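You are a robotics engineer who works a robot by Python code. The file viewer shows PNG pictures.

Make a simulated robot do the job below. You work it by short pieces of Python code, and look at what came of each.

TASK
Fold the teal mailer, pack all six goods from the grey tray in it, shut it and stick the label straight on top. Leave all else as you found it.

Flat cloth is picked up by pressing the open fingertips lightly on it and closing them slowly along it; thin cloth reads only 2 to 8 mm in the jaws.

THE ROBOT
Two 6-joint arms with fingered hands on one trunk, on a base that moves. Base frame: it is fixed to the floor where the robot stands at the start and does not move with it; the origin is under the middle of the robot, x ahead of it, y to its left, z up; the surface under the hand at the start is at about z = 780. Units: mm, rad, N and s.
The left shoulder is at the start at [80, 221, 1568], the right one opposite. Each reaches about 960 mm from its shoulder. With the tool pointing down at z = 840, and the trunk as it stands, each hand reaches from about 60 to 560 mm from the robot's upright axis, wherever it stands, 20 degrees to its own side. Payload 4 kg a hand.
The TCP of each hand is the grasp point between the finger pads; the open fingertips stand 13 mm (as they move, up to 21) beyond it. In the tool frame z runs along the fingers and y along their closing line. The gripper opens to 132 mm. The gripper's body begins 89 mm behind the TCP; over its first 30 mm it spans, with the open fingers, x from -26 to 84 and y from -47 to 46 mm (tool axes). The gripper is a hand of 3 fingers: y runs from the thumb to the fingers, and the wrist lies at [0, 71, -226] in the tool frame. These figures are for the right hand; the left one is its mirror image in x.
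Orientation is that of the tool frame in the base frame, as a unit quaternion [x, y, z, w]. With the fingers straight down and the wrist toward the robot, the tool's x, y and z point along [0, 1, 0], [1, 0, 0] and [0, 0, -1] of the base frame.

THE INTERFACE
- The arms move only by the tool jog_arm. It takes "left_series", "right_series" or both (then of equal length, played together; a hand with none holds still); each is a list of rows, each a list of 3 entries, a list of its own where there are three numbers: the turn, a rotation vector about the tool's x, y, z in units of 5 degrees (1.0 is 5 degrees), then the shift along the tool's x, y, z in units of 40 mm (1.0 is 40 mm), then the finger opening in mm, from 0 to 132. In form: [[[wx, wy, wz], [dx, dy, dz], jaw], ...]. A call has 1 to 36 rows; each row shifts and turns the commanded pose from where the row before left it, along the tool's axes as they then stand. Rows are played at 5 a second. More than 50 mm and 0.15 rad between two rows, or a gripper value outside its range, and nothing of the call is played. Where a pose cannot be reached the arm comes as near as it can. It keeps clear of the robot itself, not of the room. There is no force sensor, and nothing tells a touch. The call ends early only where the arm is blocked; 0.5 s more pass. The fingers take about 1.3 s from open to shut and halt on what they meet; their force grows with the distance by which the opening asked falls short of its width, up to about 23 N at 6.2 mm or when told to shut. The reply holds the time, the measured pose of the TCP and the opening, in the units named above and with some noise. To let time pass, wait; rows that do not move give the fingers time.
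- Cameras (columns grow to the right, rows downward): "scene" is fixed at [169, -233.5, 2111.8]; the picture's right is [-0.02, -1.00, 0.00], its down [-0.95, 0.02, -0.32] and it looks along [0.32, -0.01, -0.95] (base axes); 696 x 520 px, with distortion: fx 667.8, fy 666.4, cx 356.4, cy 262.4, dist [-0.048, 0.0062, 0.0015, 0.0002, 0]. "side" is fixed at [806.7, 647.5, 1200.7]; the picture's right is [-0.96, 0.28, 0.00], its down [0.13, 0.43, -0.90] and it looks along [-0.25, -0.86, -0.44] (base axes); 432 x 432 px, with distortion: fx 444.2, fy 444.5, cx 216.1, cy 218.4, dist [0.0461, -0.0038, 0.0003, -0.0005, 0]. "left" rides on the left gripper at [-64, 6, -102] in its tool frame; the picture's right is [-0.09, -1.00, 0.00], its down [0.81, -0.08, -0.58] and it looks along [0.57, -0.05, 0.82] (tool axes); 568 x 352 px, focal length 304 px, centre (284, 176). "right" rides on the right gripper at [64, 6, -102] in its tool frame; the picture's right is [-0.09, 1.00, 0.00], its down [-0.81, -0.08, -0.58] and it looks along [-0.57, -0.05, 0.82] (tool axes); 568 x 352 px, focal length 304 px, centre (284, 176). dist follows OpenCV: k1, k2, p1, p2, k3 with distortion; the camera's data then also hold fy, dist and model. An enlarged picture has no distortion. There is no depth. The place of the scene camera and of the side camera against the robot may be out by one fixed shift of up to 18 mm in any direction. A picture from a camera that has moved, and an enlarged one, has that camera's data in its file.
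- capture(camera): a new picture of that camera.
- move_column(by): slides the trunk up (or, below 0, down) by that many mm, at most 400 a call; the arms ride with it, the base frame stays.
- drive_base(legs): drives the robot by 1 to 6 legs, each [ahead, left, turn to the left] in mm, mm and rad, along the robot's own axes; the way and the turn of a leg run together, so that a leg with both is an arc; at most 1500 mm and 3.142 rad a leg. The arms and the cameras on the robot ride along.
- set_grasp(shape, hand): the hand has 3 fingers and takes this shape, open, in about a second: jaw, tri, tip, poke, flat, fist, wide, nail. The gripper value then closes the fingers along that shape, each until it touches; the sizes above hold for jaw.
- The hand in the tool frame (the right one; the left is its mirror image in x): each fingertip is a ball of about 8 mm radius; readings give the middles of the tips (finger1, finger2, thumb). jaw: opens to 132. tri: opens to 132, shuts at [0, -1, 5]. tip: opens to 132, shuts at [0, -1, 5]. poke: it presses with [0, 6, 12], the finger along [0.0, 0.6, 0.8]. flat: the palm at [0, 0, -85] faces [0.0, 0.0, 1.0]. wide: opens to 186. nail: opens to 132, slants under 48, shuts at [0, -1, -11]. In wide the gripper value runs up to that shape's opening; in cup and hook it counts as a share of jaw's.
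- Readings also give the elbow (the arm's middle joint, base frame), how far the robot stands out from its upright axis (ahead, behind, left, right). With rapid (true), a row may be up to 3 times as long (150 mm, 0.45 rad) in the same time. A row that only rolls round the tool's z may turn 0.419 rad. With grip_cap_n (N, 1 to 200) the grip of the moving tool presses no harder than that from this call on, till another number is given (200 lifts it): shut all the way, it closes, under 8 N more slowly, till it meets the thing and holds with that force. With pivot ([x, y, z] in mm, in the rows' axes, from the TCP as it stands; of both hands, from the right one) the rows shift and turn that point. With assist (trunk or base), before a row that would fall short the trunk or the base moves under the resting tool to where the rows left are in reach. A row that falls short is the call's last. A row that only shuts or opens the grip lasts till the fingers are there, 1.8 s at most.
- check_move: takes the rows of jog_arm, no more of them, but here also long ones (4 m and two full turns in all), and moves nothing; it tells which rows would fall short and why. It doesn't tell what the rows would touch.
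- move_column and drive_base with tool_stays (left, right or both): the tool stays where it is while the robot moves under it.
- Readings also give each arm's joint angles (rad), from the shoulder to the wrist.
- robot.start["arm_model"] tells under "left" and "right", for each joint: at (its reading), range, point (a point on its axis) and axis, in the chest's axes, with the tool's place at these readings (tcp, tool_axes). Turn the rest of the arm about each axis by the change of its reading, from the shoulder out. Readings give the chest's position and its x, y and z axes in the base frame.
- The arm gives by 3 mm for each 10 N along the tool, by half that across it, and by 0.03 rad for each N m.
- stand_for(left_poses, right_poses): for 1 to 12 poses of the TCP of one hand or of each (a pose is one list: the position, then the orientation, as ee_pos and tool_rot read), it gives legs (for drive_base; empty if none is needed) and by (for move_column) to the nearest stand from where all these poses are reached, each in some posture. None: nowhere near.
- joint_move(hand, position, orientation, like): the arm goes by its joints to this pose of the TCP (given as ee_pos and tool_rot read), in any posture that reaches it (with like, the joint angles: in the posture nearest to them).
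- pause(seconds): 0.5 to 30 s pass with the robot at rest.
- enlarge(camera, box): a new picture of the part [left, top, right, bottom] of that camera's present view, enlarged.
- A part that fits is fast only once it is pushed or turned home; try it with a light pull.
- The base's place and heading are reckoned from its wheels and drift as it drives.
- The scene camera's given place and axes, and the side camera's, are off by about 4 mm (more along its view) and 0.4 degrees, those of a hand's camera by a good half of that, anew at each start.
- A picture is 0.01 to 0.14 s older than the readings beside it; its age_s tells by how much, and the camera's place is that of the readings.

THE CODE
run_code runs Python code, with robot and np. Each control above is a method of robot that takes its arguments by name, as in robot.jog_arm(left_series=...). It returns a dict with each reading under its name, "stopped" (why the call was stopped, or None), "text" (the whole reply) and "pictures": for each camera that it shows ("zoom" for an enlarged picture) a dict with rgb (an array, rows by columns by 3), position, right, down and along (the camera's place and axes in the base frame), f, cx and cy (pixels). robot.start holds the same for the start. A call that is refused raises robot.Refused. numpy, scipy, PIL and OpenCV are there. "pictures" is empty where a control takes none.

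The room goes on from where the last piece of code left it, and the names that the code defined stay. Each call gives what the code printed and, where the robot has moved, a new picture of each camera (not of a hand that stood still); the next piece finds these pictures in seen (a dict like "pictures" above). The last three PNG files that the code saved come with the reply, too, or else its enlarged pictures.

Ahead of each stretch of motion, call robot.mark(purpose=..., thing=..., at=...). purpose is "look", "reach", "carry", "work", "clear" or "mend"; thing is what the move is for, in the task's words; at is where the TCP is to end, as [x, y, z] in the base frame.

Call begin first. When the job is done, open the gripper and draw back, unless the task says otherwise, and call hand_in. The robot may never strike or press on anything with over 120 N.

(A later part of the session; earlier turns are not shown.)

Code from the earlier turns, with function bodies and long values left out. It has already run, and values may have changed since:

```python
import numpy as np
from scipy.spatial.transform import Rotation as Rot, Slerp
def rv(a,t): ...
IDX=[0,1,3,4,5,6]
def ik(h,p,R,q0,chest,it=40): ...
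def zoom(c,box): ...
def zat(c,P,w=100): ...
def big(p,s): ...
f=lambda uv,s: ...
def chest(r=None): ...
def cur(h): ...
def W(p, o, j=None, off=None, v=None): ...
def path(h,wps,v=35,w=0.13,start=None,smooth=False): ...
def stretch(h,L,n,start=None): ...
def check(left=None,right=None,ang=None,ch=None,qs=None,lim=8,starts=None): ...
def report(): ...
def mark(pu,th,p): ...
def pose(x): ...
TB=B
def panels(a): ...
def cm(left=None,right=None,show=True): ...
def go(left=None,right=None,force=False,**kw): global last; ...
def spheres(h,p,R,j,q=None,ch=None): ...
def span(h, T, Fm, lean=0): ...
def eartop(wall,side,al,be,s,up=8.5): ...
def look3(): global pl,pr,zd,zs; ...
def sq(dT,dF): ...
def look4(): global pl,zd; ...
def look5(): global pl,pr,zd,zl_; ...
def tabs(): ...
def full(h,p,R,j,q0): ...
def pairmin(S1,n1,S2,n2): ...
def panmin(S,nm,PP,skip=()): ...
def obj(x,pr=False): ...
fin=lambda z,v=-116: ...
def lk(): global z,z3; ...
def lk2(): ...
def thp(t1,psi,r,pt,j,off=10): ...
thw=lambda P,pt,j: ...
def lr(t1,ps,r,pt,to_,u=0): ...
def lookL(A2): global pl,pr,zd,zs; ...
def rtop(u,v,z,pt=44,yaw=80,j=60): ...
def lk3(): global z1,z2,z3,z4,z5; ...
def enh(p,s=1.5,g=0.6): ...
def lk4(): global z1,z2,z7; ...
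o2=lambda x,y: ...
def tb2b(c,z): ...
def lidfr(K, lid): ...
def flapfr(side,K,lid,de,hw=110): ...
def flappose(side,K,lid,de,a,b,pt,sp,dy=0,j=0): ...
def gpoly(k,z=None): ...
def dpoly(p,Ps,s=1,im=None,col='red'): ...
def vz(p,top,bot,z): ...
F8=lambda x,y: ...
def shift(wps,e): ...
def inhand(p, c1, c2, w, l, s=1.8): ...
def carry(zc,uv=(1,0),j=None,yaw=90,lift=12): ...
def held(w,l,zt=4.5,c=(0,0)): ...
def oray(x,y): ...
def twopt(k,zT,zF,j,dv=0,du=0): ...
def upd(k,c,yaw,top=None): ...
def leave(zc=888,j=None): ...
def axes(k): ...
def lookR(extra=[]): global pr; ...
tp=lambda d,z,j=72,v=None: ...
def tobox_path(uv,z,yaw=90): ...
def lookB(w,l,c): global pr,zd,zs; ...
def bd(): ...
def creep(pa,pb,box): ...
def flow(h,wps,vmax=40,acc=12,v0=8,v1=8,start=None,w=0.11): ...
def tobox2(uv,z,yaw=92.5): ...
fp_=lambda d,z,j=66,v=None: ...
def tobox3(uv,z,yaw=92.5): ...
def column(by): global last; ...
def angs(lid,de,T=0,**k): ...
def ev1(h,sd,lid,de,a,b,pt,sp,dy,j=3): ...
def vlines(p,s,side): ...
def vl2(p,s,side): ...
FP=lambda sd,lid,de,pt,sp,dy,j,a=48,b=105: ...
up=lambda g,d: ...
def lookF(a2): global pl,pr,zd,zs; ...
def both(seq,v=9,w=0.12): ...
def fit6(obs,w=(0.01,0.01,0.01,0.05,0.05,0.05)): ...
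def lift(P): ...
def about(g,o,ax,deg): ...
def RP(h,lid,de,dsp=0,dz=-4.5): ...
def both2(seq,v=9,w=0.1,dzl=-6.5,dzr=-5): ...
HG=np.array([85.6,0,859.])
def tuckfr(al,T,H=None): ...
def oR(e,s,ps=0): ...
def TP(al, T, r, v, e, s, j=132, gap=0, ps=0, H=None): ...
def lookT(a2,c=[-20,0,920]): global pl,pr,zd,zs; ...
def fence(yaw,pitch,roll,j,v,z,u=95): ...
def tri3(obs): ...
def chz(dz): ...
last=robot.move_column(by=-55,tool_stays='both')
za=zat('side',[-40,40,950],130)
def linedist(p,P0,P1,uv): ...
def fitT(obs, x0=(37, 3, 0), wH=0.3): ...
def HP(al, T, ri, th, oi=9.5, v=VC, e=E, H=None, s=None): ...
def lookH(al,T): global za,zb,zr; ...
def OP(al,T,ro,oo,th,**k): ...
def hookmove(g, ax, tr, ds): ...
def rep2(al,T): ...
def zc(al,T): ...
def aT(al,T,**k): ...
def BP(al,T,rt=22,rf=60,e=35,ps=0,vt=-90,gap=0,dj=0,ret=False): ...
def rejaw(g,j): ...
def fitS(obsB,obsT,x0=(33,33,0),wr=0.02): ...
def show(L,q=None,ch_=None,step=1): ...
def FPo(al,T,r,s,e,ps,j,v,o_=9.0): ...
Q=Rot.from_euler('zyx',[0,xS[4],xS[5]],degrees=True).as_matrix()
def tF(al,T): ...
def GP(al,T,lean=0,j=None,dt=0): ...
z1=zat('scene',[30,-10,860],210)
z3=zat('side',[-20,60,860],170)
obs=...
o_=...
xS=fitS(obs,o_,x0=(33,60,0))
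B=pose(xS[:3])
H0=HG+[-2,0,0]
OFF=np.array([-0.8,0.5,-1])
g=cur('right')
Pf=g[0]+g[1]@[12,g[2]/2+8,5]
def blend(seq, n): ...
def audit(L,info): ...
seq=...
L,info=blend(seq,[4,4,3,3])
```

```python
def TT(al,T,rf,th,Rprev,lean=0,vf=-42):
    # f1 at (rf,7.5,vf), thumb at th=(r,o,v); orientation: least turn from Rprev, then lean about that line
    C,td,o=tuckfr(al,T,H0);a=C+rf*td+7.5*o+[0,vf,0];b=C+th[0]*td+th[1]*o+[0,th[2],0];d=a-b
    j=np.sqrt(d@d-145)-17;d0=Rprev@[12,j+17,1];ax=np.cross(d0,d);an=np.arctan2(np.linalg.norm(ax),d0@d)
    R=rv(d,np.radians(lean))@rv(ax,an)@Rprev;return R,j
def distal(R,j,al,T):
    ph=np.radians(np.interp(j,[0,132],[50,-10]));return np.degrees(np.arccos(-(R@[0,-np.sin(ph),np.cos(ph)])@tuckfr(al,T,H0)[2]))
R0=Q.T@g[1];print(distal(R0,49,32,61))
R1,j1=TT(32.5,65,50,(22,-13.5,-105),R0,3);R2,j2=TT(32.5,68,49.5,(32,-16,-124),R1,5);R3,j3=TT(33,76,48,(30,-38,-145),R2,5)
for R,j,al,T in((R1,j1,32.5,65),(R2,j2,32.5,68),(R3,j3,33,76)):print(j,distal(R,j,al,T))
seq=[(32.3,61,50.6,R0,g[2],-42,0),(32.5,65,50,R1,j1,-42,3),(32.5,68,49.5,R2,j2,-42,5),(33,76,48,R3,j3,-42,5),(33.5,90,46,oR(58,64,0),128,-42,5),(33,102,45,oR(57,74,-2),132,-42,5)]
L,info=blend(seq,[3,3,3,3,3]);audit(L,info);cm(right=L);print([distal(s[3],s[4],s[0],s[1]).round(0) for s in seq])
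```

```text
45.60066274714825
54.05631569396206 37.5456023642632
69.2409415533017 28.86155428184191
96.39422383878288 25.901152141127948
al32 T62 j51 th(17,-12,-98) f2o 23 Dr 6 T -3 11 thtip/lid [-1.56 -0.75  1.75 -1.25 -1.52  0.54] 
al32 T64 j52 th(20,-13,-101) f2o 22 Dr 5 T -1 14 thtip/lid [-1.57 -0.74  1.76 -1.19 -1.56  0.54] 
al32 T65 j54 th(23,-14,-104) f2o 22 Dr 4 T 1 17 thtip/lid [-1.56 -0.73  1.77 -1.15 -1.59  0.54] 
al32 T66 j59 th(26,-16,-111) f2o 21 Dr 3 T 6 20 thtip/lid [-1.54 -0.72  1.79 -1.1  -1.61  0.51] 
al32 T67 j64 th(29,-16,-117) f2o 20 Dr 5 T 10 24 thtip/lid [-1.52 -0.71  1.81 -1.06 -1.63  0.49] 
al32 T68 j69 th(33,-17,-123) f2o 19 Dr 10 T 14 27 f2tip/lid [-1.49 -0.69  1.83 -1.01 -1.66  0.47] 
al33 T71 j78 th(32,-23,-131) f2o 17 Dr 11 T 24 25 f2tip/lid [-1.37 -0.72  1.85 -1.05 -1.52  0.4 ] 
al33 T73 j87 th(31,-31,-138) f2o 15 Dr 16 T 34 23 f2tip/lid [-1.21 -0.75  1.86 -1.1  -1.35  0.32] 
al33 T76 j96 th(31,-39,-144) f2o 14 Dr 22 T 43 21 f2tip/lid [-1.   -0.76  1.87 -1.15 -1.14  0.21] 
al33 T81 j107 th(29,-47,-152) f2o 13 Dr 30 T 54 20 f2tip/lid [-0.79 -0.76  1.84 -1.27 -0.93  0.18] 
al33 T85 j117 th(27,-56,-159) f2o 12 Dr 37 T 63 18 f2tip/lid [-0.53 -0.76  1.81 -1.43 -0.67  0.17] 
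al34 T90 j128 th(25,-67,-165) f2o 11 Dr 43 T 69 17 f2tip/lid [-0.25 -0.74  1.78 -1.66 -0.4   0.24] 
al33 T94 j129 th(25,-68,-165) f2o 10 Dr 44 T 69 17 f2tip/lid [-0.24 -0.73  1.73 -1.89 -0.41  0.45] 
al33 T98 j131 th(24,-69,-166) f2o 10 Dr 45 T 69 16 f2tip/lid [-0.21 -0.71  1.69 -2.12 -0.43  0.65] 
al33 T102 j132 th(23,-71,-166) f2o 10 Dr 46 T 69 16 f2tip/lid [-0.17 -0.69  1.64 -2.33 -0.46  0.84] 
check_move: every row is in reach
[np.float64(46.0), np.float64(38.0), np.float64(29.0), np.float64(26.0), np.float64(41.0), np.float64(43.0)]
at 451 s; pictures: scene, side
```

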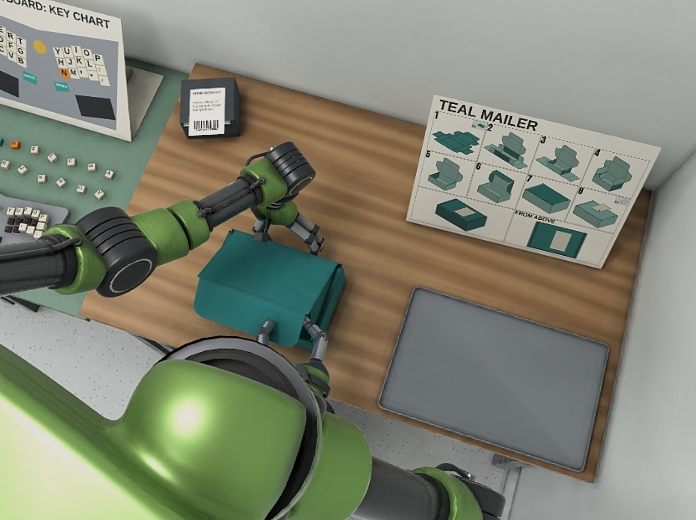

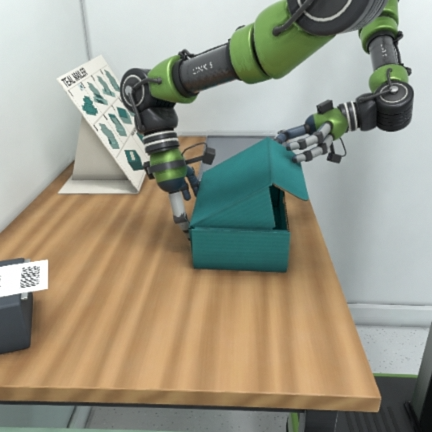

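```python
R1,j1=TT(33,70,50,(24,-13,-103),R0,7);R2,j2=TT(34,78,49.5,(34,-14,-113),R1,7);R3,j3=TT(34,82,49,(40,-21,-128),R2,2);R4,j4=TT(34,87,48,(33,-52,-150),R3,-4)
seq=[(32.3,61,50.6,R0,g[2],-42,0),(33,70,50,R1,j1,-42,3),(34,78,49.5,R2,j2,-42,4),(34,82,49,R3,j3,-42,5),(34,87,48,R4,j4,-42,5),(33.5,94,46.5,oR(55,68,0),130,-42,5),(33,102,45,oR(55,74,-2),132,-42,5)]
L,info=blend(seq,[3,3,2,3,2,2]);audit(L,info);cm(right=L);print([distal(s[3],s[4],s[0],s[1]).round(0) for s in seq])
```

```text
al33 T64 j50 th(18,-13,-97) f2o 23 Dr 6 T -3 12 thtip/lid [-1.52 -0.75  1.77 -1.25 -1.49  0.5 ] 
al33 T67 j51 th(21,-13,-100) f2o 21 Dr 6 T -2 15 thtip/lid [-1.5  -0.74  1.79 -1.19 -1.52  0.46] 
al33 T70 j51 th(25,-14,-102) f2o 19 Dr 5 T -1 19 thtip/lid [-1.47 -0.73  1.81 -1.14 -1.54  0.41] 
al33 T73 j54 th(28,-15,-106) f2o 17 Dr 3 T 1 22 thtip/lid [-1.43 -0.72  1.84 -1.1  -1.54  0.37] 
al34 T75 j56 th(32,-15,-109) f2o 16 Dr 3 T 3 24 f2tip/lid [-1.38 -0.71  1.87 -1.06 -1.54  0.32] 
al34 T78 j58 th(35,-15,-112) f2o 14 Dr 3 T 5 22 f2tip/lid [-1.34 -0.7   1.89 -1.02 -1.55  0.27] 
al34 T80 j66 th(38,-18,-120) f2o 12 Dr 2 T 13 21 f2tip/lid [-1.27 -0.7   1.9  -1.01 -1.5   0.25] 
al34 T82 j73 th(41,-22,-127) f2o 11 Dr 7 T 21 20 f2tip/lid [-1.21 -0.71  1.9  -1.   -1.45  0.22] 
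al34 T84 j84 th(39,-31,-136) f2o 11 Dr 13 T 32 20 f2tip/lid [-1.09 -0.74  1.88 -1.08 -1.28  0.21] 
al34 T85 j96 th(37,-41,-143) f2o 11 Dr 21 T 44 19 f2tip/lid [-0.9  -0.75  1.85 -1.2  -1.05  0.19] 
al34 T87 j107 th(34,-52,-149) f2o 11 Dr 27 T 55 19 f2tip/lid [-0.6  -0.76  1.82 -1.35 -0.73  0.16] 
al34 T90 j118 th(30,-63,-156) f2o 11 Dr 35 T 65 18 f2tip/lid [-0.32 -0.74  1.77 -1.66 -0.45  0.29] 
al34 T94 j130 th(25,-74,-162) f2o 11 Dr 41 T 68 18 f2tip/lid [-0.04 -0.71  1.71 -2.43 -0.24  0.9 ] 
al33 T98 j131 th(24,-75,-163) f2o 10 Dr 42 T 69 17 f2tip/lid [-0.03 -0.7   1.67 -2.59 -0.3   1.04] 
al33 T102 j132 th(23,-75,-163) f2o 10 Dr 43 T 69 16 f2tip/lid [-0.03 -0.68  1.64 -2.7  -0.37  1.14] 
check_move: every row is in reach
[np.float64(46.0), np.float64(30.0), np.float64(16.0), np.float64(9.0), np.float64(30.0), np.float64(45.0), np.float64(45.0)]
at 451 s; pictures: scene, side
```

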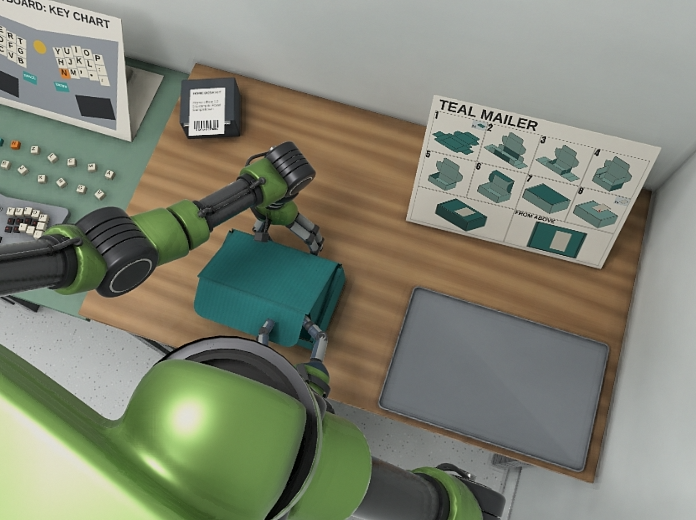

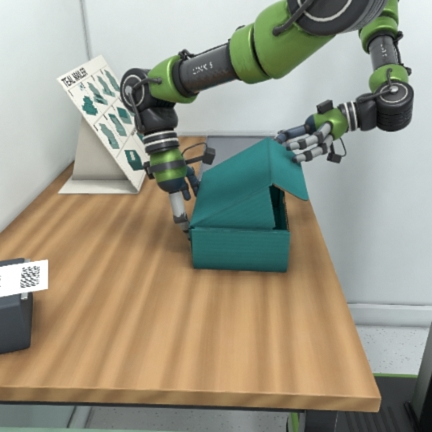

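```python
for ln in ((3,0,-3),(0,-2,-4)):
    R1,j1=TT(33,69,50,(23,-13,-102),R0,ln[0]);R2,j2=TT(34,76,49.5,(33,-14,-112),R1,ln[1]);R3,j3=TT(34,80,49,(38,-21,-128),R2,ln[2]);R4,j4=TT(34,86,48,(33,-54,-148),R3,0)
    seq=[(32.3,61,50.6,R0,g[2],-42,0),(33,69,50,R1,j1,-42,3),(34,76,49.5,R2,j2,-42,4),(34,80,49,R3,j3,-42,5),(34,86,48,R4,j4,-42,5),(33.5,94,46.5,oR(57,68,0),130,-42,5),(33,102,45,oR(58,74,0),132,-42,5)]
    L,info=blend(seq,[3,3,2,3,2,2]);audit(L[2::2],info[2::2]);cm(right=L);print([distal(s[3],s[4],s[0],s[1]).round(0) for s in seq])
```

```text
al33 T69 j51 th(24,-14,-101) f2o 21 Dr 6 T -1 18 thtip/lid [-1.55 -0.72  1.76 -1.17 -1.58  0.52] 
al34 T74 j55 th(30,-15,-108) f2o 19 Dr 3 T 3 24 thtip/lid [-1.56 -0.68  1.75 -1.1  -1.66  0.55] 
al34 T78 j65 th(36,-18,-119) f2o 18 Dr 3 T 13 26 f2tip/lid [-1.55 -0.66  1.72 -1.07 -1.7   0.62] 
al34 T82 j84 th(37,-31,-135) f2o 17 Dr 13 T 32 24 f2tip/lid [-1.45 -0.68  1.68 -1.15 -1.55  0.67] 
al34 T86 j106 th(34,-54,-147) f2o 15 Dr 25 T 55 22 f2tip/lid [-0.81 -0.72  1.65 -1.59 -0.91  0.64] 
al34 T94 j130 th(25,-70,-165) f2o 11 Dr 44 T 69 18 f2tip/lid [-0.18 -0.72  1.72 -2.03 -0.37  0.58] 
al33 T102 j132 th(27,-69,-168) f2o 10 Dr 47 T 70 16 f2tip/lid [-0.25 -0.69  1.63 -2.19 -0.53  0.78] 
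check_move: every row is in reach
[np.float64(46.0), np.float64(35.0), np.float64(27.0), np.float64(26.0), np.float64(37.0), np.float64(43.0), np.float64(42.0)]
al33 T69 j51 th(24,-14,-101) f2o 22 Dr 6 T -1 18 thtip/lid [-1.61 -0.7   1.72 -1.17 -1.63  0.6 ] 
al34 T74 j55 th(30,-15,-108) f2o 20 Dr 3 T 3 24 thtip/lid [-1.64 -0.66  1.69 -1.11 -1.72  0.66] 
al34 T78 j65 th(36,-18,-119) f2o 20 Dr 3 T 13 28 f2tip/lid [-1.64 -0.62  1.64 -1.08 -1.77  0.75] 
al34 T82 j84 th(37,-31,-135) f2o 19 Dr 13 T 33 26 f2tip/lid [-1.56 -0.64  1.59 -1.16 -1.66  0.82] 
al34 T86 j106 th(34,-54,-147) f2o 17 Dr 25 T 56 24 f2tip/lid [-1.01 -0.68  1.55 -1.58 -1.12  0.82] 
al34 T94 j130 th(25,-70,-165) f2o 11 Dr 44 T 69 18 f2tip/lid [-0.18 -0.72  1.72 -2.03 -0.37  0.58] 
al33 T102 j132 th(27,-69,-168) f2o 10 Dr 47 T 70 16 f2tip/lid [-0.25 -0.69  1.63 -2.19 -0.53  0.78] 
check_move: every row is in reach
[np.float64(46.0), np.float64(37.0), np.float64(32.0), np.float64(32.0), np.float64(41.0), np.float64(43.0), np.float64(42.0)]
at 451 s; pictures: scene, side
```

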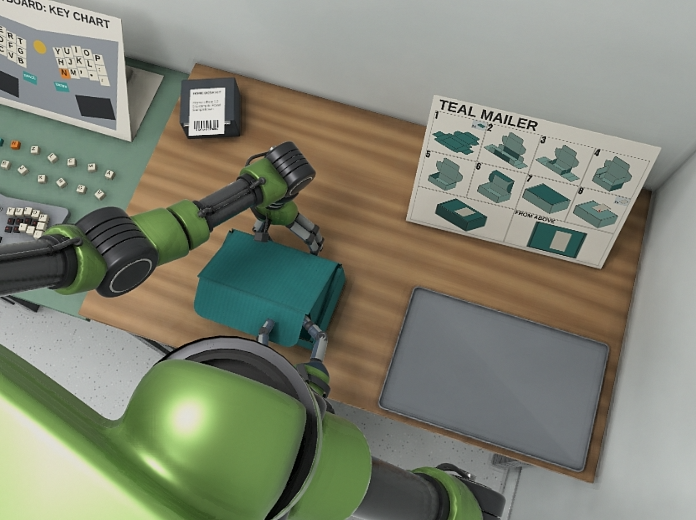

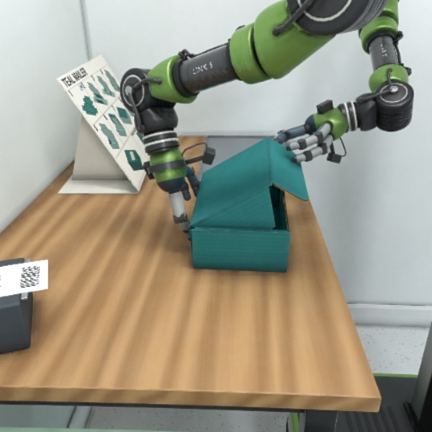

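```python
ln=(1,-1,-3)
R1,j1=TT(33,69,50,(23,-13,-102),R0,ln[0]);R2,j2=TT(34,76,49.5,(33,-14,-112),R1,ln[1]);R3,j3=TT(34,80,49,(38,-22,-130),R2,ln[2])
seq=[(32.3,61,50.6,R0,g[2],-42,0),(33,69,50,R1,j1,-42,3),(34,76,49.5,R2,j2,-42,4),(34,80,49,R3,j3,-42,5)]
L,info=blend(seq,[3,3,3])
mark('work','tuck flap of the lid',L[-1][0])
go(right=L);print(last['right_fingertips'])
lookH(34,80);rep2(34,80)
```

```text
left p [ 9.770e+01 -6.000e-01  8.302e+02] err [-1.2 -1.   1.3] rot err [-0.   0.4  0.3] w 91.7 tips [[89.2, -51.8, 845.9], [111.6, -51.9, 838.5], [91.8, 50.3, 808.7]]
right p [-68.1 -90.2 915.2] err [ 0.3 -2.5  0.2] rot err [ 0.5 -0.1  0.2] w 79.2 tips [[-80.9, -40.2, 916.1], [-72.5, -48.9, 937.8], [-50.3, -132.5, 902.2]]
t 453.7 stopped None chest z 1514.4
[[12.1, 49.9, 5.3], [-12.3, 45.2, 6.0], [-0.5, -47.5, 4.1]]
r,o 46.3 5.4
r,o 24.8 14.4
46.3 5.4 -40.2
24.8 14.4 -48.9
35.0 -26.3 -132.5
at 454 s; pictures: scene, right, side, a.png, b.png
```

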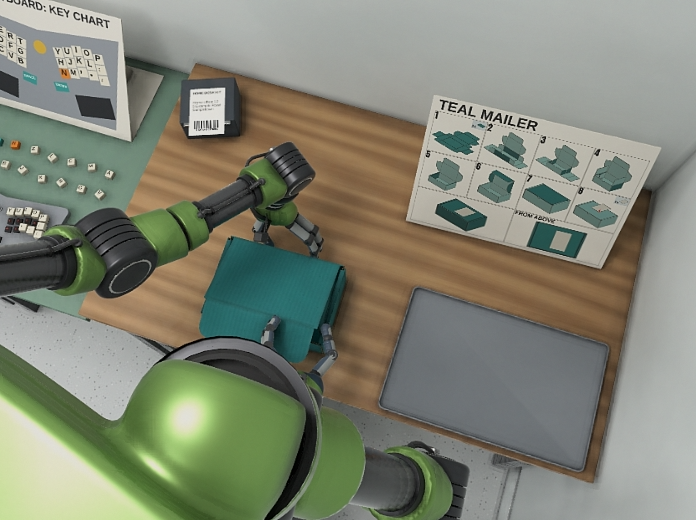

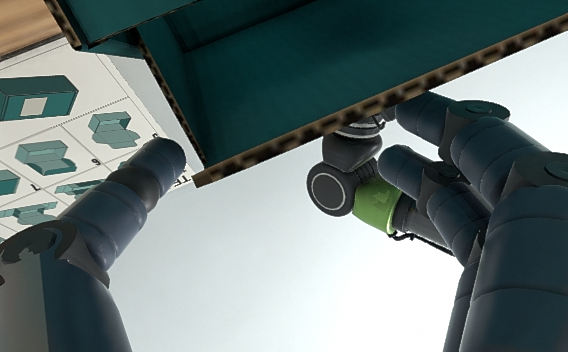

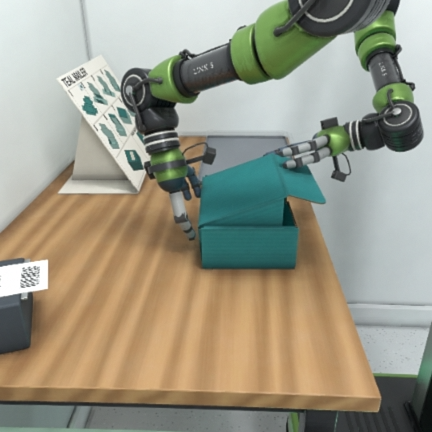

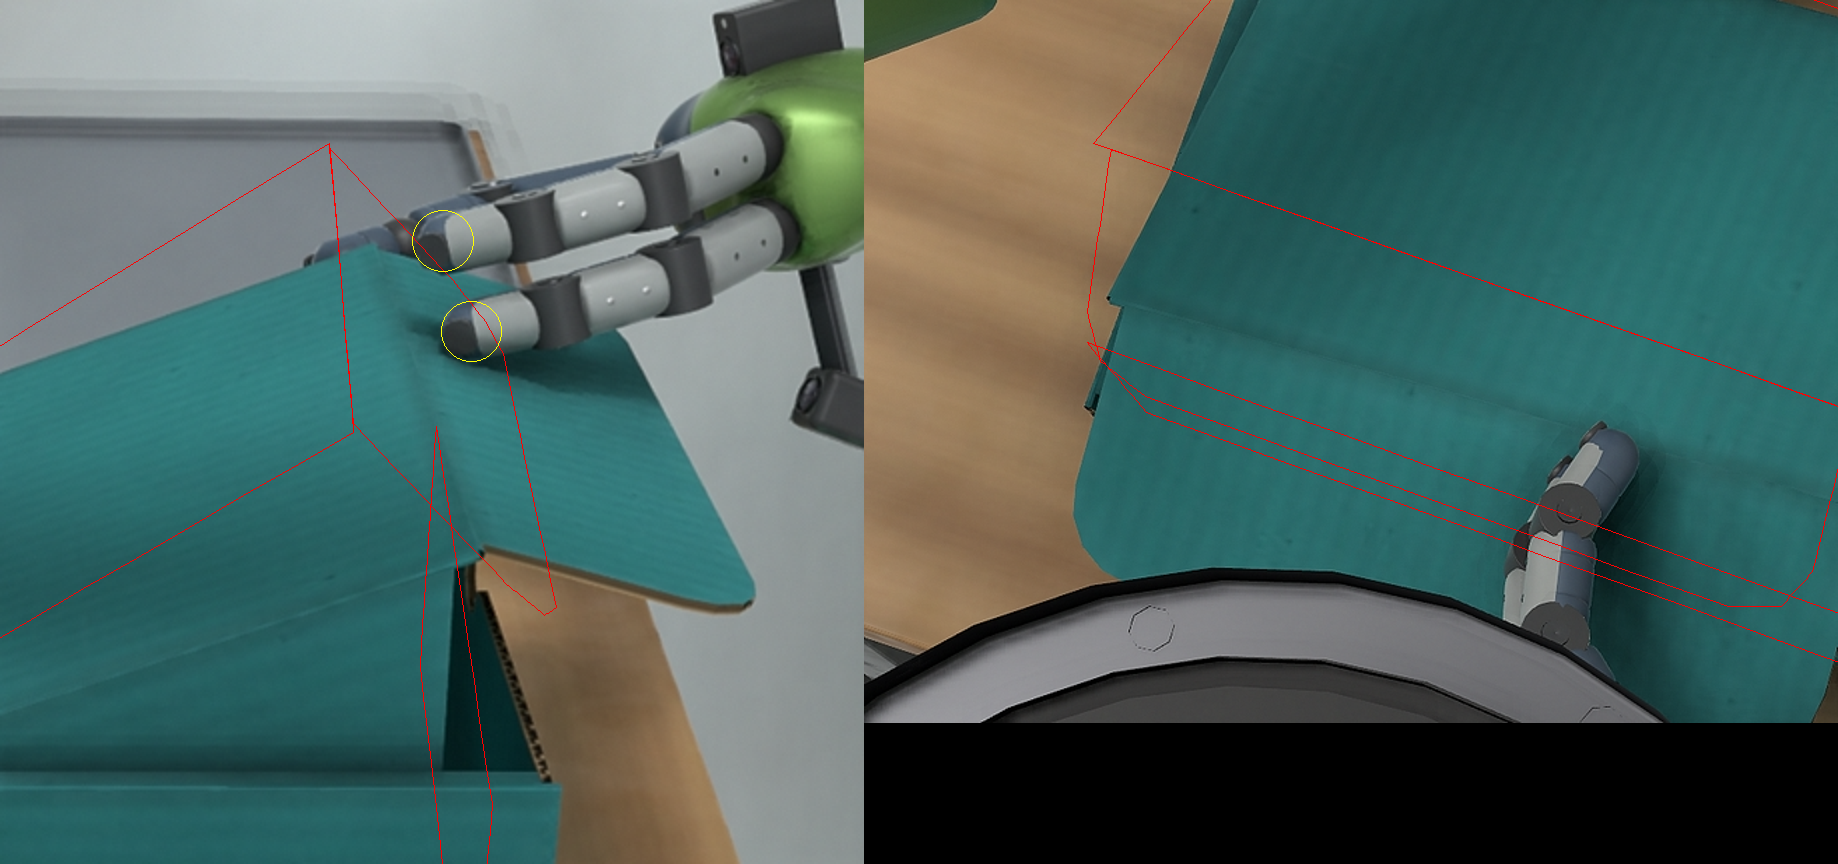

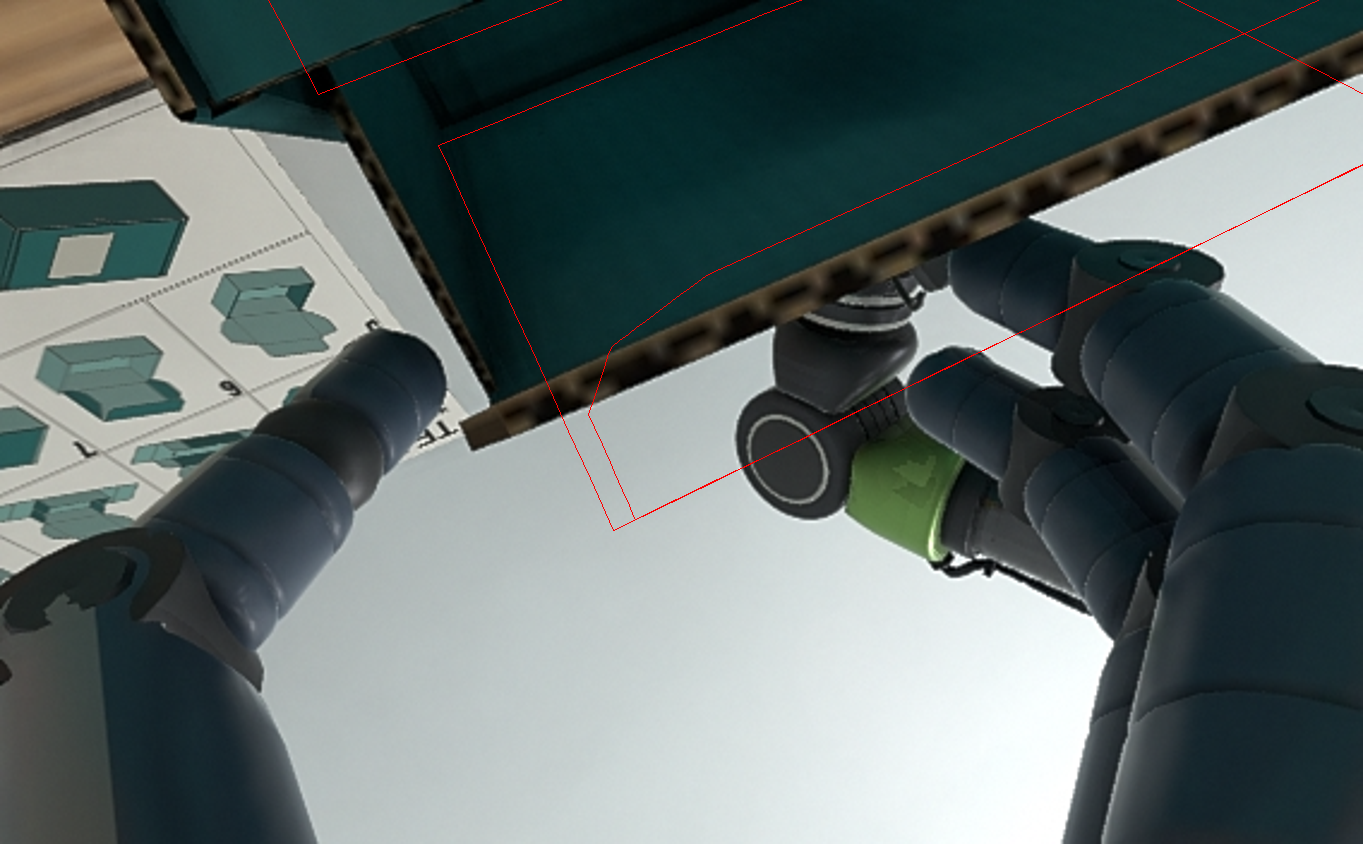

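```python
z1=zat('scene',[10,-10,860],210);z3=zat('side',[-35,60,860],170)
big(z1,1.8).save('a.png');big(z3,2.2).save('c.png')
```

```text
at 454 s; pictures: a.png, c.png
```

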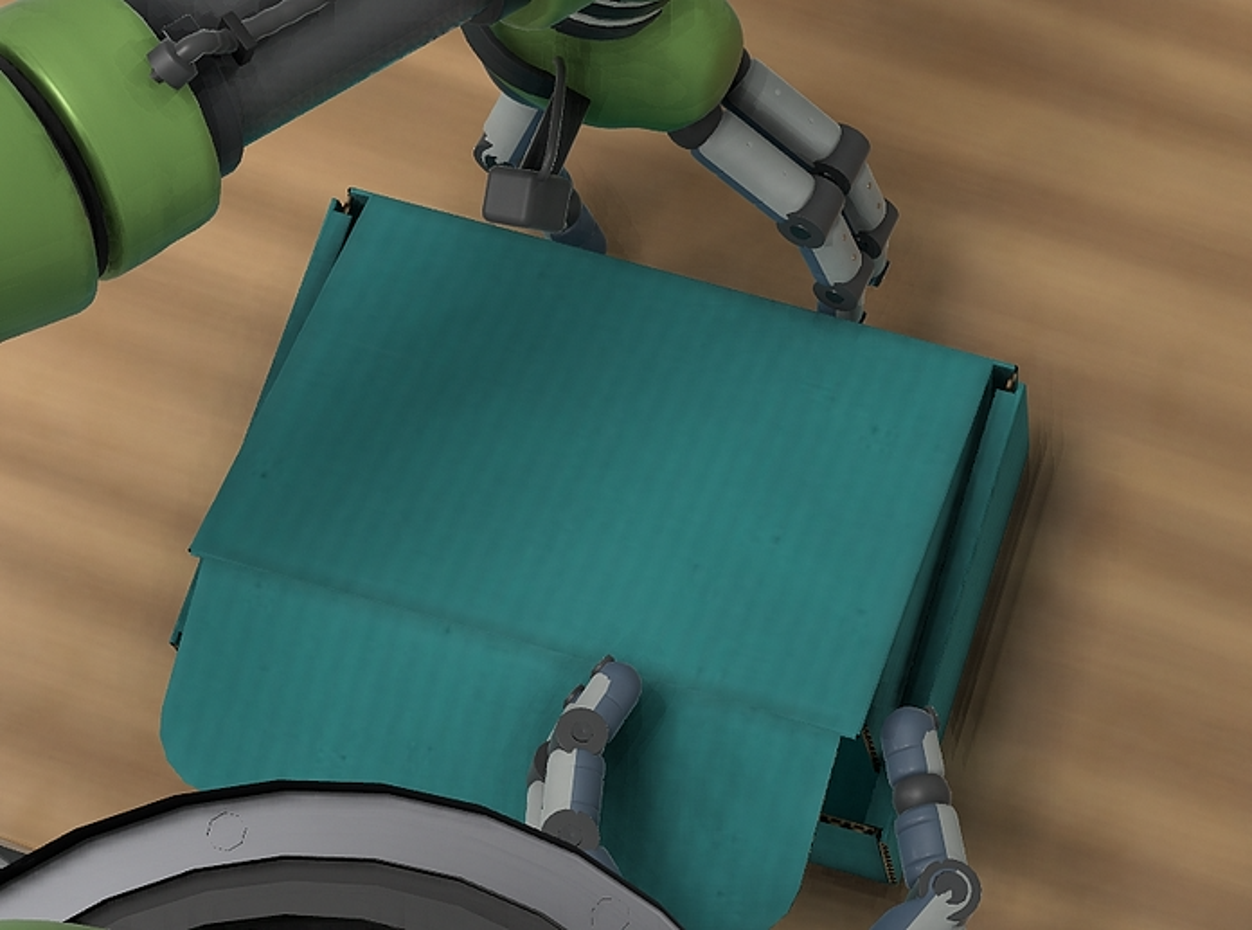

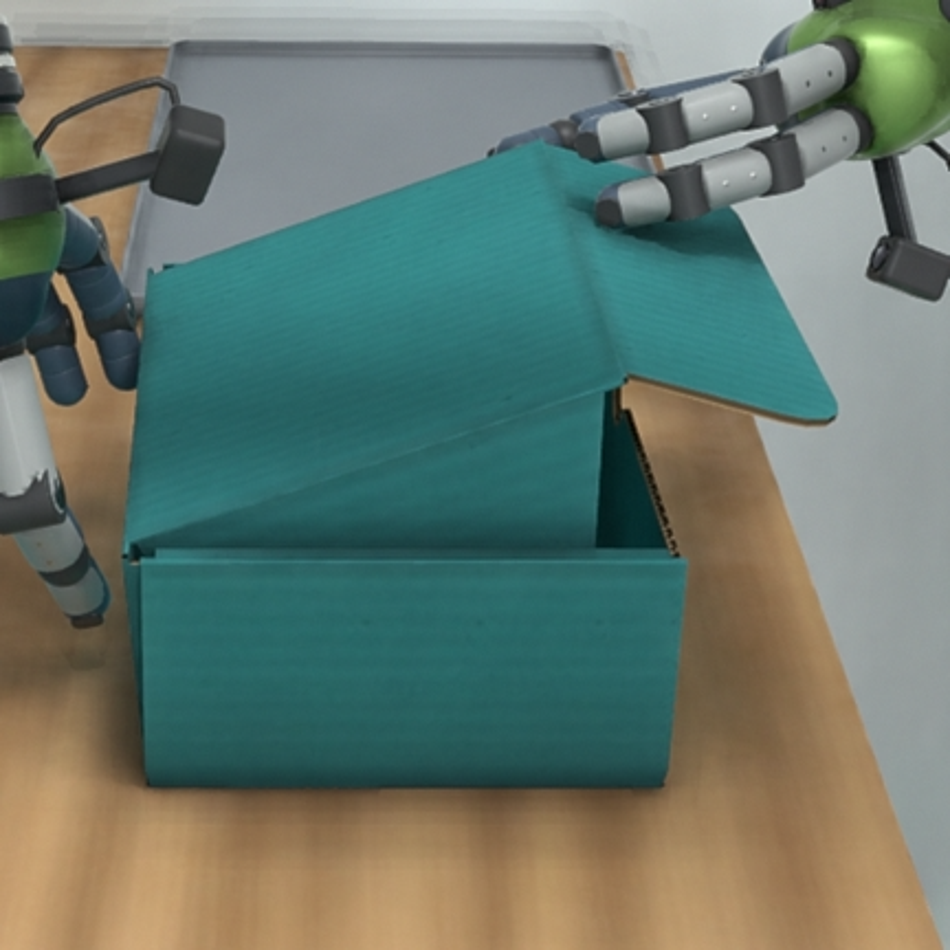

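```python
obs=[(z1,f((333,199),1.8),[80,120.5,861.5]),(z1,f((1025,385),1.8),[80,-120.5,861.5]),(z1,f((171,642),1.8),[-80,120.5,861.5]),(z1,f((895,882),1.8),[-80,-120.5,781]),
(z3,f((141,563),2.2),[80,120.5,861.5]),(z3,f((687,562),2.2),[-80,120.5,861.5]),(z3,f((666,786),2.2),[-80,120.5,781]),(z3,f((147,786),2.2),[80,120.5,781])]
o_=[(za,f((482,552),2),0,0,110),(za,f((370,243),2),0,1,-110),(za,f((660,400),2),71,0),(za,f((753,585),2),71,0,85),
(z1,f((190,549),1.8),0,0,110),(z1,f((857,738),1.8),0,0,-110),(z1,f((195,786),1.8),71,0)]
xS=fitS(obs,o_,x0=(20,33,0),wr=1);B=pose(xS[:3]);H0=HG+[xS[8],0,0];report()
print(np.degrees(B.th),[TB.inv(B([a,b,780])).round(0) for a in(-80,80) for b in(120,-120)])
```

```text
du dv yaw dz pitch roll [-6.6 -5.3  4.2 -0.8 -0.1  0.1] al T dH [20.8 35.9 -0.9] res [ 1.3  0.1 -1.9 -1.2  1.3 -0.6 -0.3  1.1  0.9 -1.6 -0.2 -1.1 -0.3  0.9
  0.3  0.6  0.2  0.5  1.6 -0.1 -0.5  0.6 -0.2  0.1 -0.2  0.2 -1.6 -0.2]
 r,o,v 14.9 7.2 -29.2
 r,o,v 1.7 26.1 -38.5
 r,o,v -4.5 -12.3 -123.5
 corners z [np.float64(779.2), np.float64(778.9), np.float64(779.4), np.float64(779.1)] tip [-128.8    0.   895.5]
left p [104.4  -2.8 830.2] err [-1.3 -0.9  1.3] rot err [0.  0.4 0.3] w 91.7 tips [[92.2, -53.3, 845.9], [114.6, -55.0, 838.5], [102.2, 48.3, 808.7]]
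right p [-67.4 -80.1 915.2] err [ 0.1 -2.5  0.2] rot err [ 0.5 -0.2  0.2] w 79.2 tips [[-76.6, -29.4, 916.1], [-68.9, -38.7, 937.8], [-52.8, -123.6, 902.2]]
t 453.7 stopped None chest z 1514.4
-16.17598796293119 [array([-102.,   57.,  780.]), array([ -92., -183.,  780.]), array([ 58.,  63., 780.]), array([  67., -177.,  780.])]
at 454 s; pictures: none, as the robot has not moved
```

```python
OFF=np.array([-1.0,2.0,0])
def F2(u,z,s,v=-30,e=55,j=132,ps=0): return W(np.array([u,v,z])+OFF,oR(e,s,ps),j,[-12,j/2+8,5])
g=cur('right');gE=F2(-141,905,0)
Rm=Slerp([0,1],Rot.from_matrix([g[1],gE[1]]))
a_=W([-80,-37,958],Rm(0.1).as_matrix(),95,[-12,95/2+8,5]);b_=W([-122,-33,948],Rm(0.65).as_matrix(),125,[-12,125/2+8,5]);c_=F2(-143,925,2)
Ra=flow('right',[a_,b_,c_,gE],vmax=22,acc=7,v0=7,v1=6,w=0.14)
gF,T_=fence(-88.5,20,-15,90,-50,845,94.5);La=stretch('left',path('left',[gF],v=8),6)
check(left=La,right=Ra,ang=aT(24.5,33),lim=8);cm(left=La,right=Ra);show(Ra,step=3)
Rp=path('right',[F2(-120,900,0),F2(-86,886,3)],v=8,start=gE[:3]);show(Rp,step=3,q=show(Ra[-1:],q=ik('right',B(gE[0]),B.R@gE[1],np.array([0,-.4,0,2,0,-1.5,-1.4]),chest())[0]));cm(right=Ra+Rp)
```

```text
rows 13 margins {'left': (np.float64(0.36), 'j6', 12), 'right': (np.float64(0.26), 'j2', 5)} max dq {'left': np.float64(0.03), 'right': np.float64(0.52)}
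   left/f1tip/K (0.4, 0); left/f1d/K (2.5, 0); left/f1tip/lid (7.4, 0); left/f1d/lid (3.1, 0); right/thtip/Dr (6.8, 0); right/f1tip/T (-6.0, 0); right/f1d/T (-1.9, 0); right/f1m/T (6.4, 0); hands ((129.4), 'cam', 'f2tip', 0); left/thtip/K (3.4, 5); left/thd/K (4.3, 12); right/f2tip/T (6.1, 11); right/f2d/T (5.3, 12)
check_move: every row is in reach
   [-70. -81. 922.] j82 wrist [-297.  -79.  992.] [-1.59 -0.67  1.71 -1.05 -1.72  0.71]  m0.27
   [-94. -92. 929.] j105 wrist [-284. -114. 1067.] [-1.28 -0.85  2.01 -0.93 -1.36  0.32]  m0.30
   [-121.  -94.  914.] j122 wrist [-243. -143. 1112.] [-0.21 -0.87  2.16 -0.36 -0.86 -1.03]  m0.28
   [-151.  -92.  895.] j130 wrist [-185. -160. 1120.] [ 0.03 -0.73  2.14 -0.1  -1.28 -1.57]  m0.42
   [-154.  -91.  867.] j132 wrist [-154. -163. 1093.] [ 0.04 -0.62  2.02 -0.09 -1.4  -1.63]  m0.53
   [-154.  -91.  867.] j132 wrist [-154. -163. 1093.] [ 0.04 -0.62  2.02 -0.09 -1.4  -1.63]  m0.53
   [-147.  -91.  865.] j132 wrist [-147. -163. 1091.] [ 0.03 -0.6   2.01 -0.09 -1.4  -1.62]  m0.55
   [-126.  -91.  859.] j132 wrist [-128. -163. 1085.] [ 0.03 -0.55  1.96 -0.09 -1.4  -1.62]  m0.60
   [-104.  -91.  850.] j132 wrist [-114. -163. 1076.] [ 0.02 -0.5   1.91 -0.09 -1.36 -1.61]  m0.64
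   [-97. -91. 847.] j132 wrist [-109. -163. 1073.] [ 0.02 -0.49  1.89 -0.09 -1.35 -1.6 ]  m0.66
check_move: every row is in reach
at 454 s; pictures: scene, side
```

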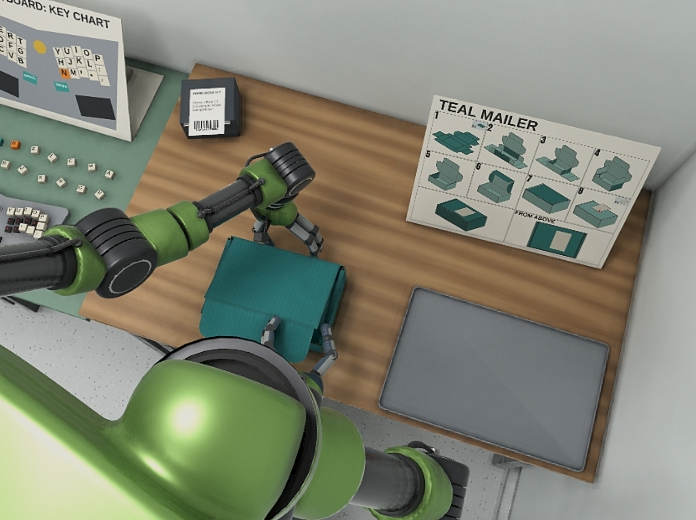

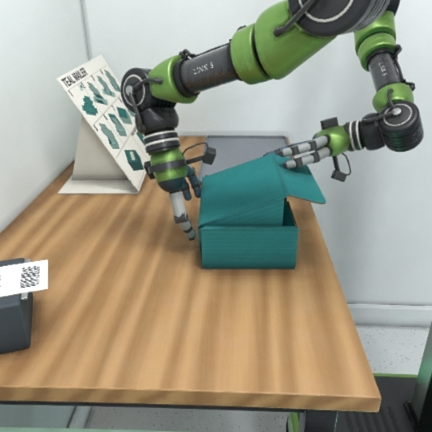

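```python
Ra=flow('right',[a_,b_,c_,gE],vmax=20,acc=7,v0=7,v1=6,w=0.11)
mark('mend','tuck flap of the lid: its free edge, after the finger slid',gE[0])
go(left=La,right=Ra);print(last['right_fingertips'])
lookH(24.5,33);rep2(24.5,33)
```

```text
left p [100.5   1.  830.3] err [-0.8 -0.8  1.4] rot err [ 0.1  0.  -0.2] w 91.6 tips [[93.8, -50.6, 845.8], [116.3, -49.8, 838.6], [92.8, 51.6, 808.9]]
right p [-152.7  -93.   866.4] err [ 1.3 -1.5 -0.3] rot err [ 0.2 -0.2  0.2] w 131.5 tips [[-165.1, -29.6, 904.6], [-141.3, -28.7, 904.6], [-152.1, -151.2, 819.9]]
t 457.3 stopped None chest z 1513.9
[[12.0, 73.9, 5.3], [-11.8, 74.5, 5.9], [-0.3, -74.4, 4.5]]
r,o 110.3 -2.4
r,o 86.8 -6.0
110.3 -2.4 -29.6
86.8 -6.0 -28.7
109.9 -88.1 -151.2
at 457 s; pictures: scene, right, left, side, a.png, b.png
```

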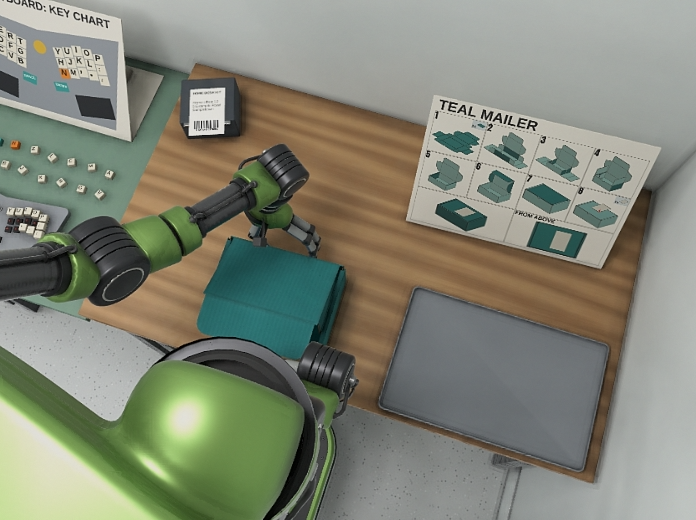

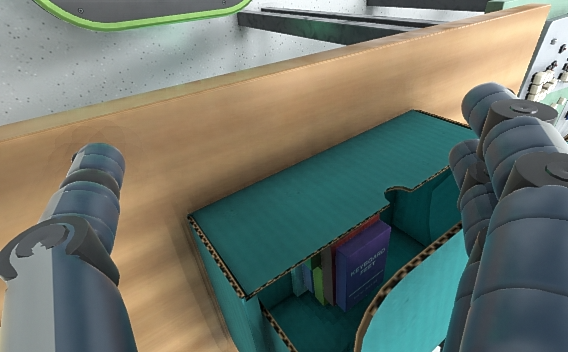

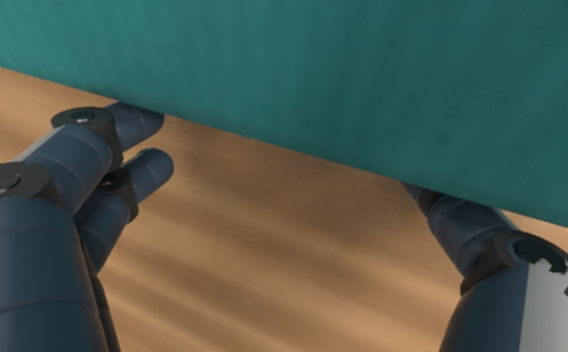

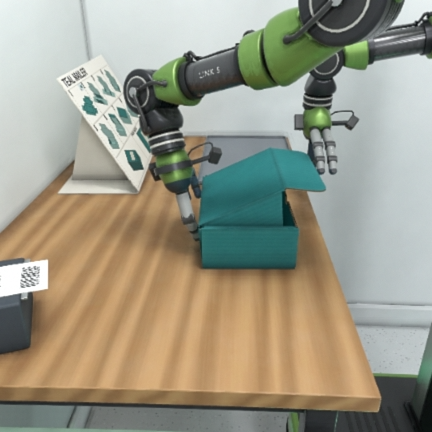

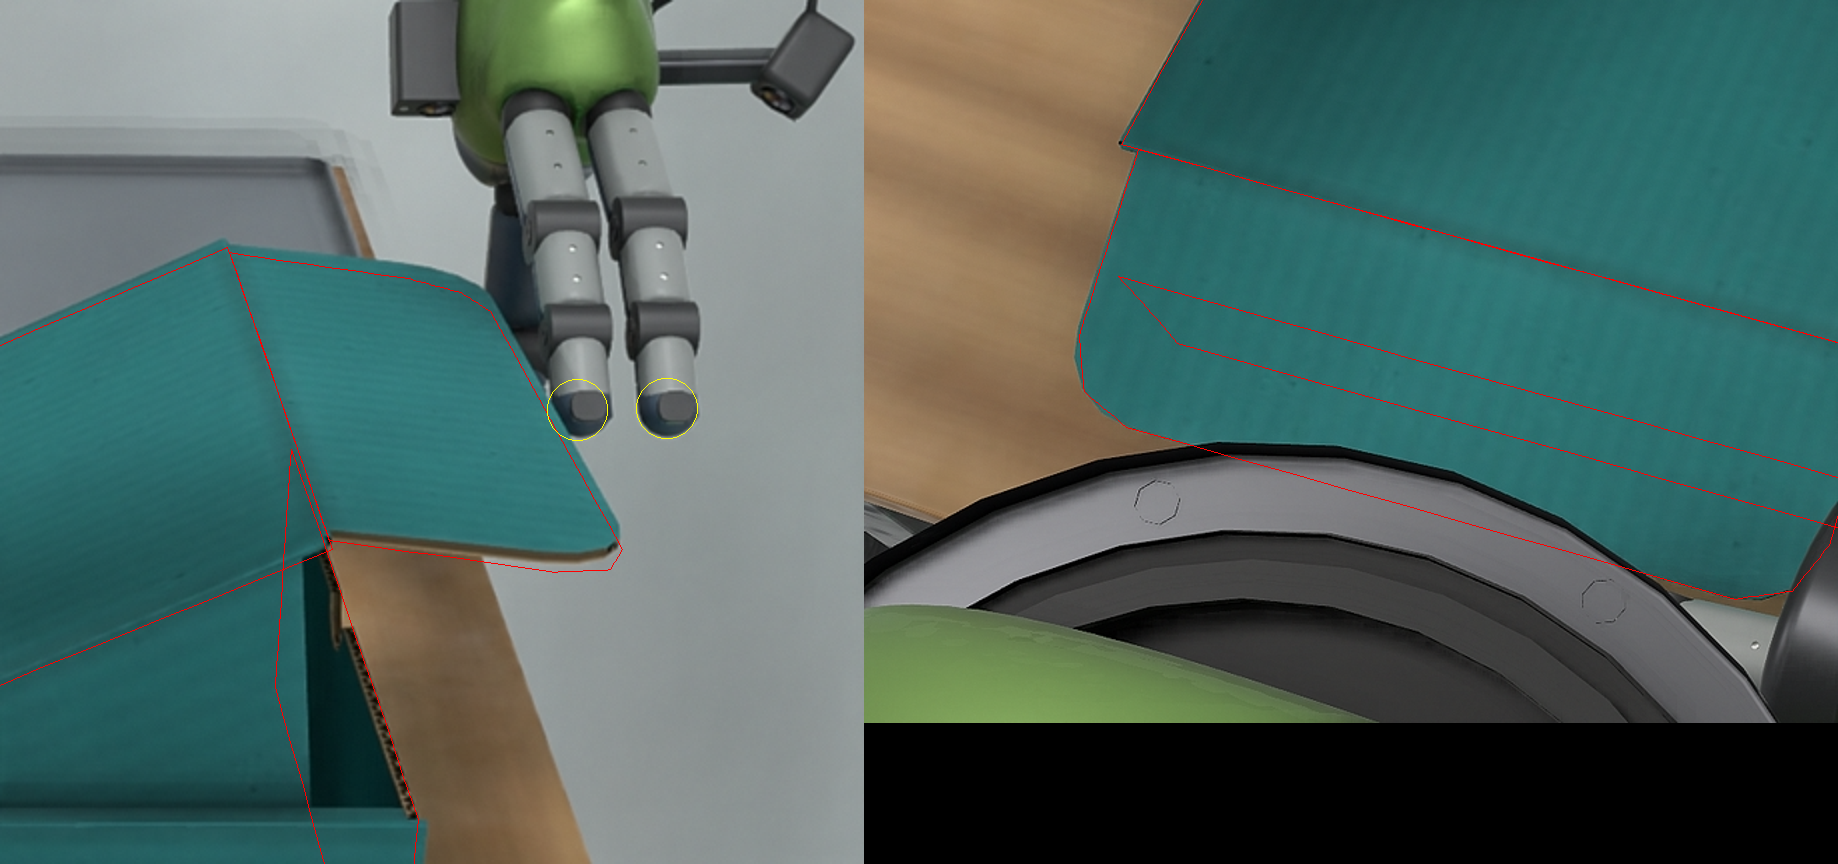

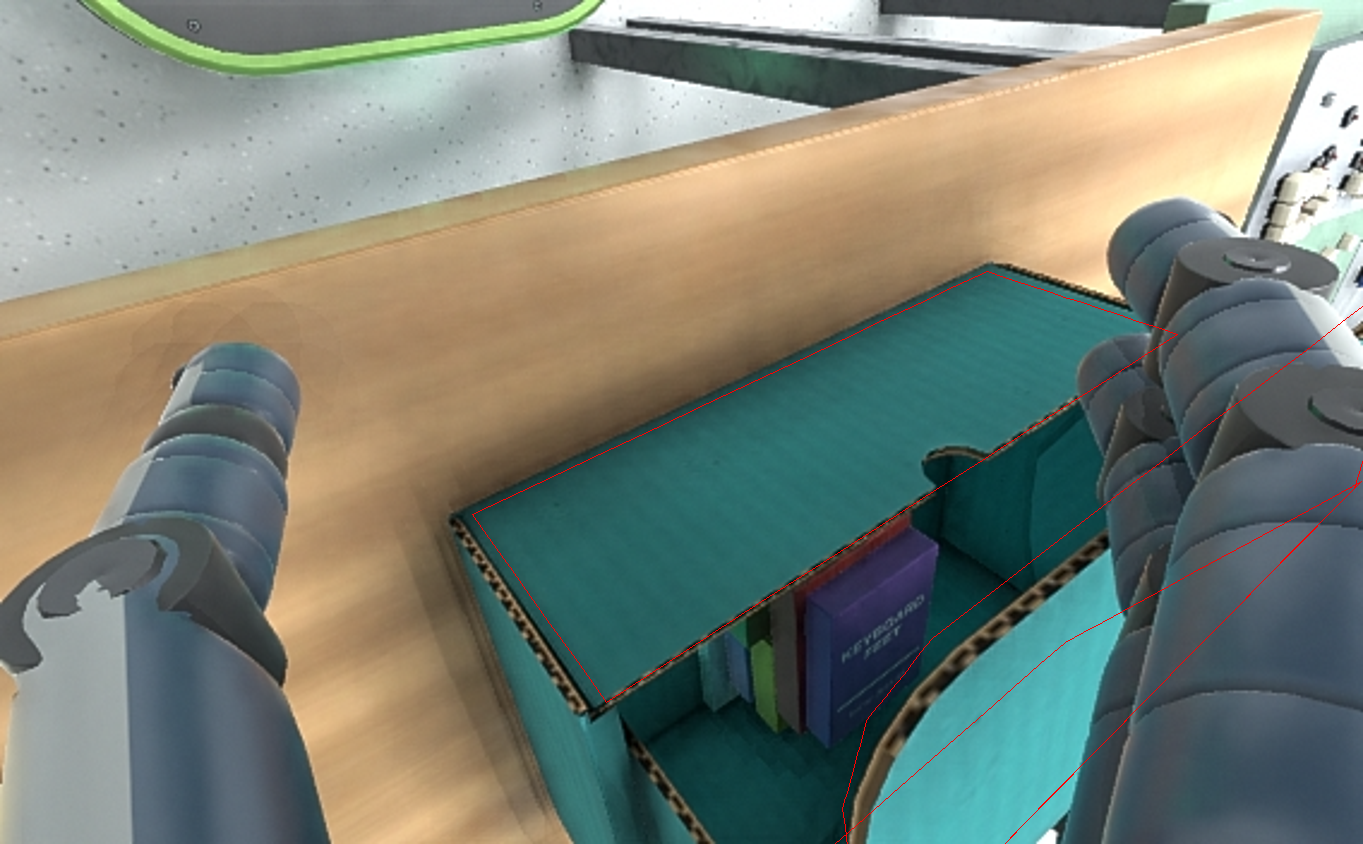

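```python
Rp=path('right',[F2(-134,909,0),F2(-113,904,0),F2(-97,896,2),F2(-89,891,3)],v=8)
mark('work','tuck flap of the lid',Rp[-1][0])
go(right=Rp);print(last['right_fingertips'])
lookH(36.5,86);rep2(36.5,86)
```

```text
left p [ 1.009e+02 -2.000e-01  8.321e+02] err [-0.3 -1.9  3.2] rot err [ 0.1  0.2 -0.1] w 91.4 tips [[94.4, -51.7, 847.6], [116.8, -50.9, 840.3], [93.1, 50.5, 810.7]]
right p [-100.7  -94.5  851.9] err [-0.7 -3.  -0.2] rot err [ 0.1 -0.4  0.4] w 131.8 tips [[-115.3, -31.1, 889.3], [-91.1, -30.4, 891.4], [-97.2, -152.7, 805.5]]
t 459.8 stopped None chest z 1513.9
[[12.0, 73.9, 5.3], [-12.3, 74.7, 5.1], [-0.3, -74.4, 4.5]]
r,o 96.0 17.2
r,o 78.7 0.1
96.0 17.2 -31.1
78.7 0.1 -30.4
148.0 -51.0 -152.7
at 460 s; pictures: scene, right, side, a.png, b.png
```

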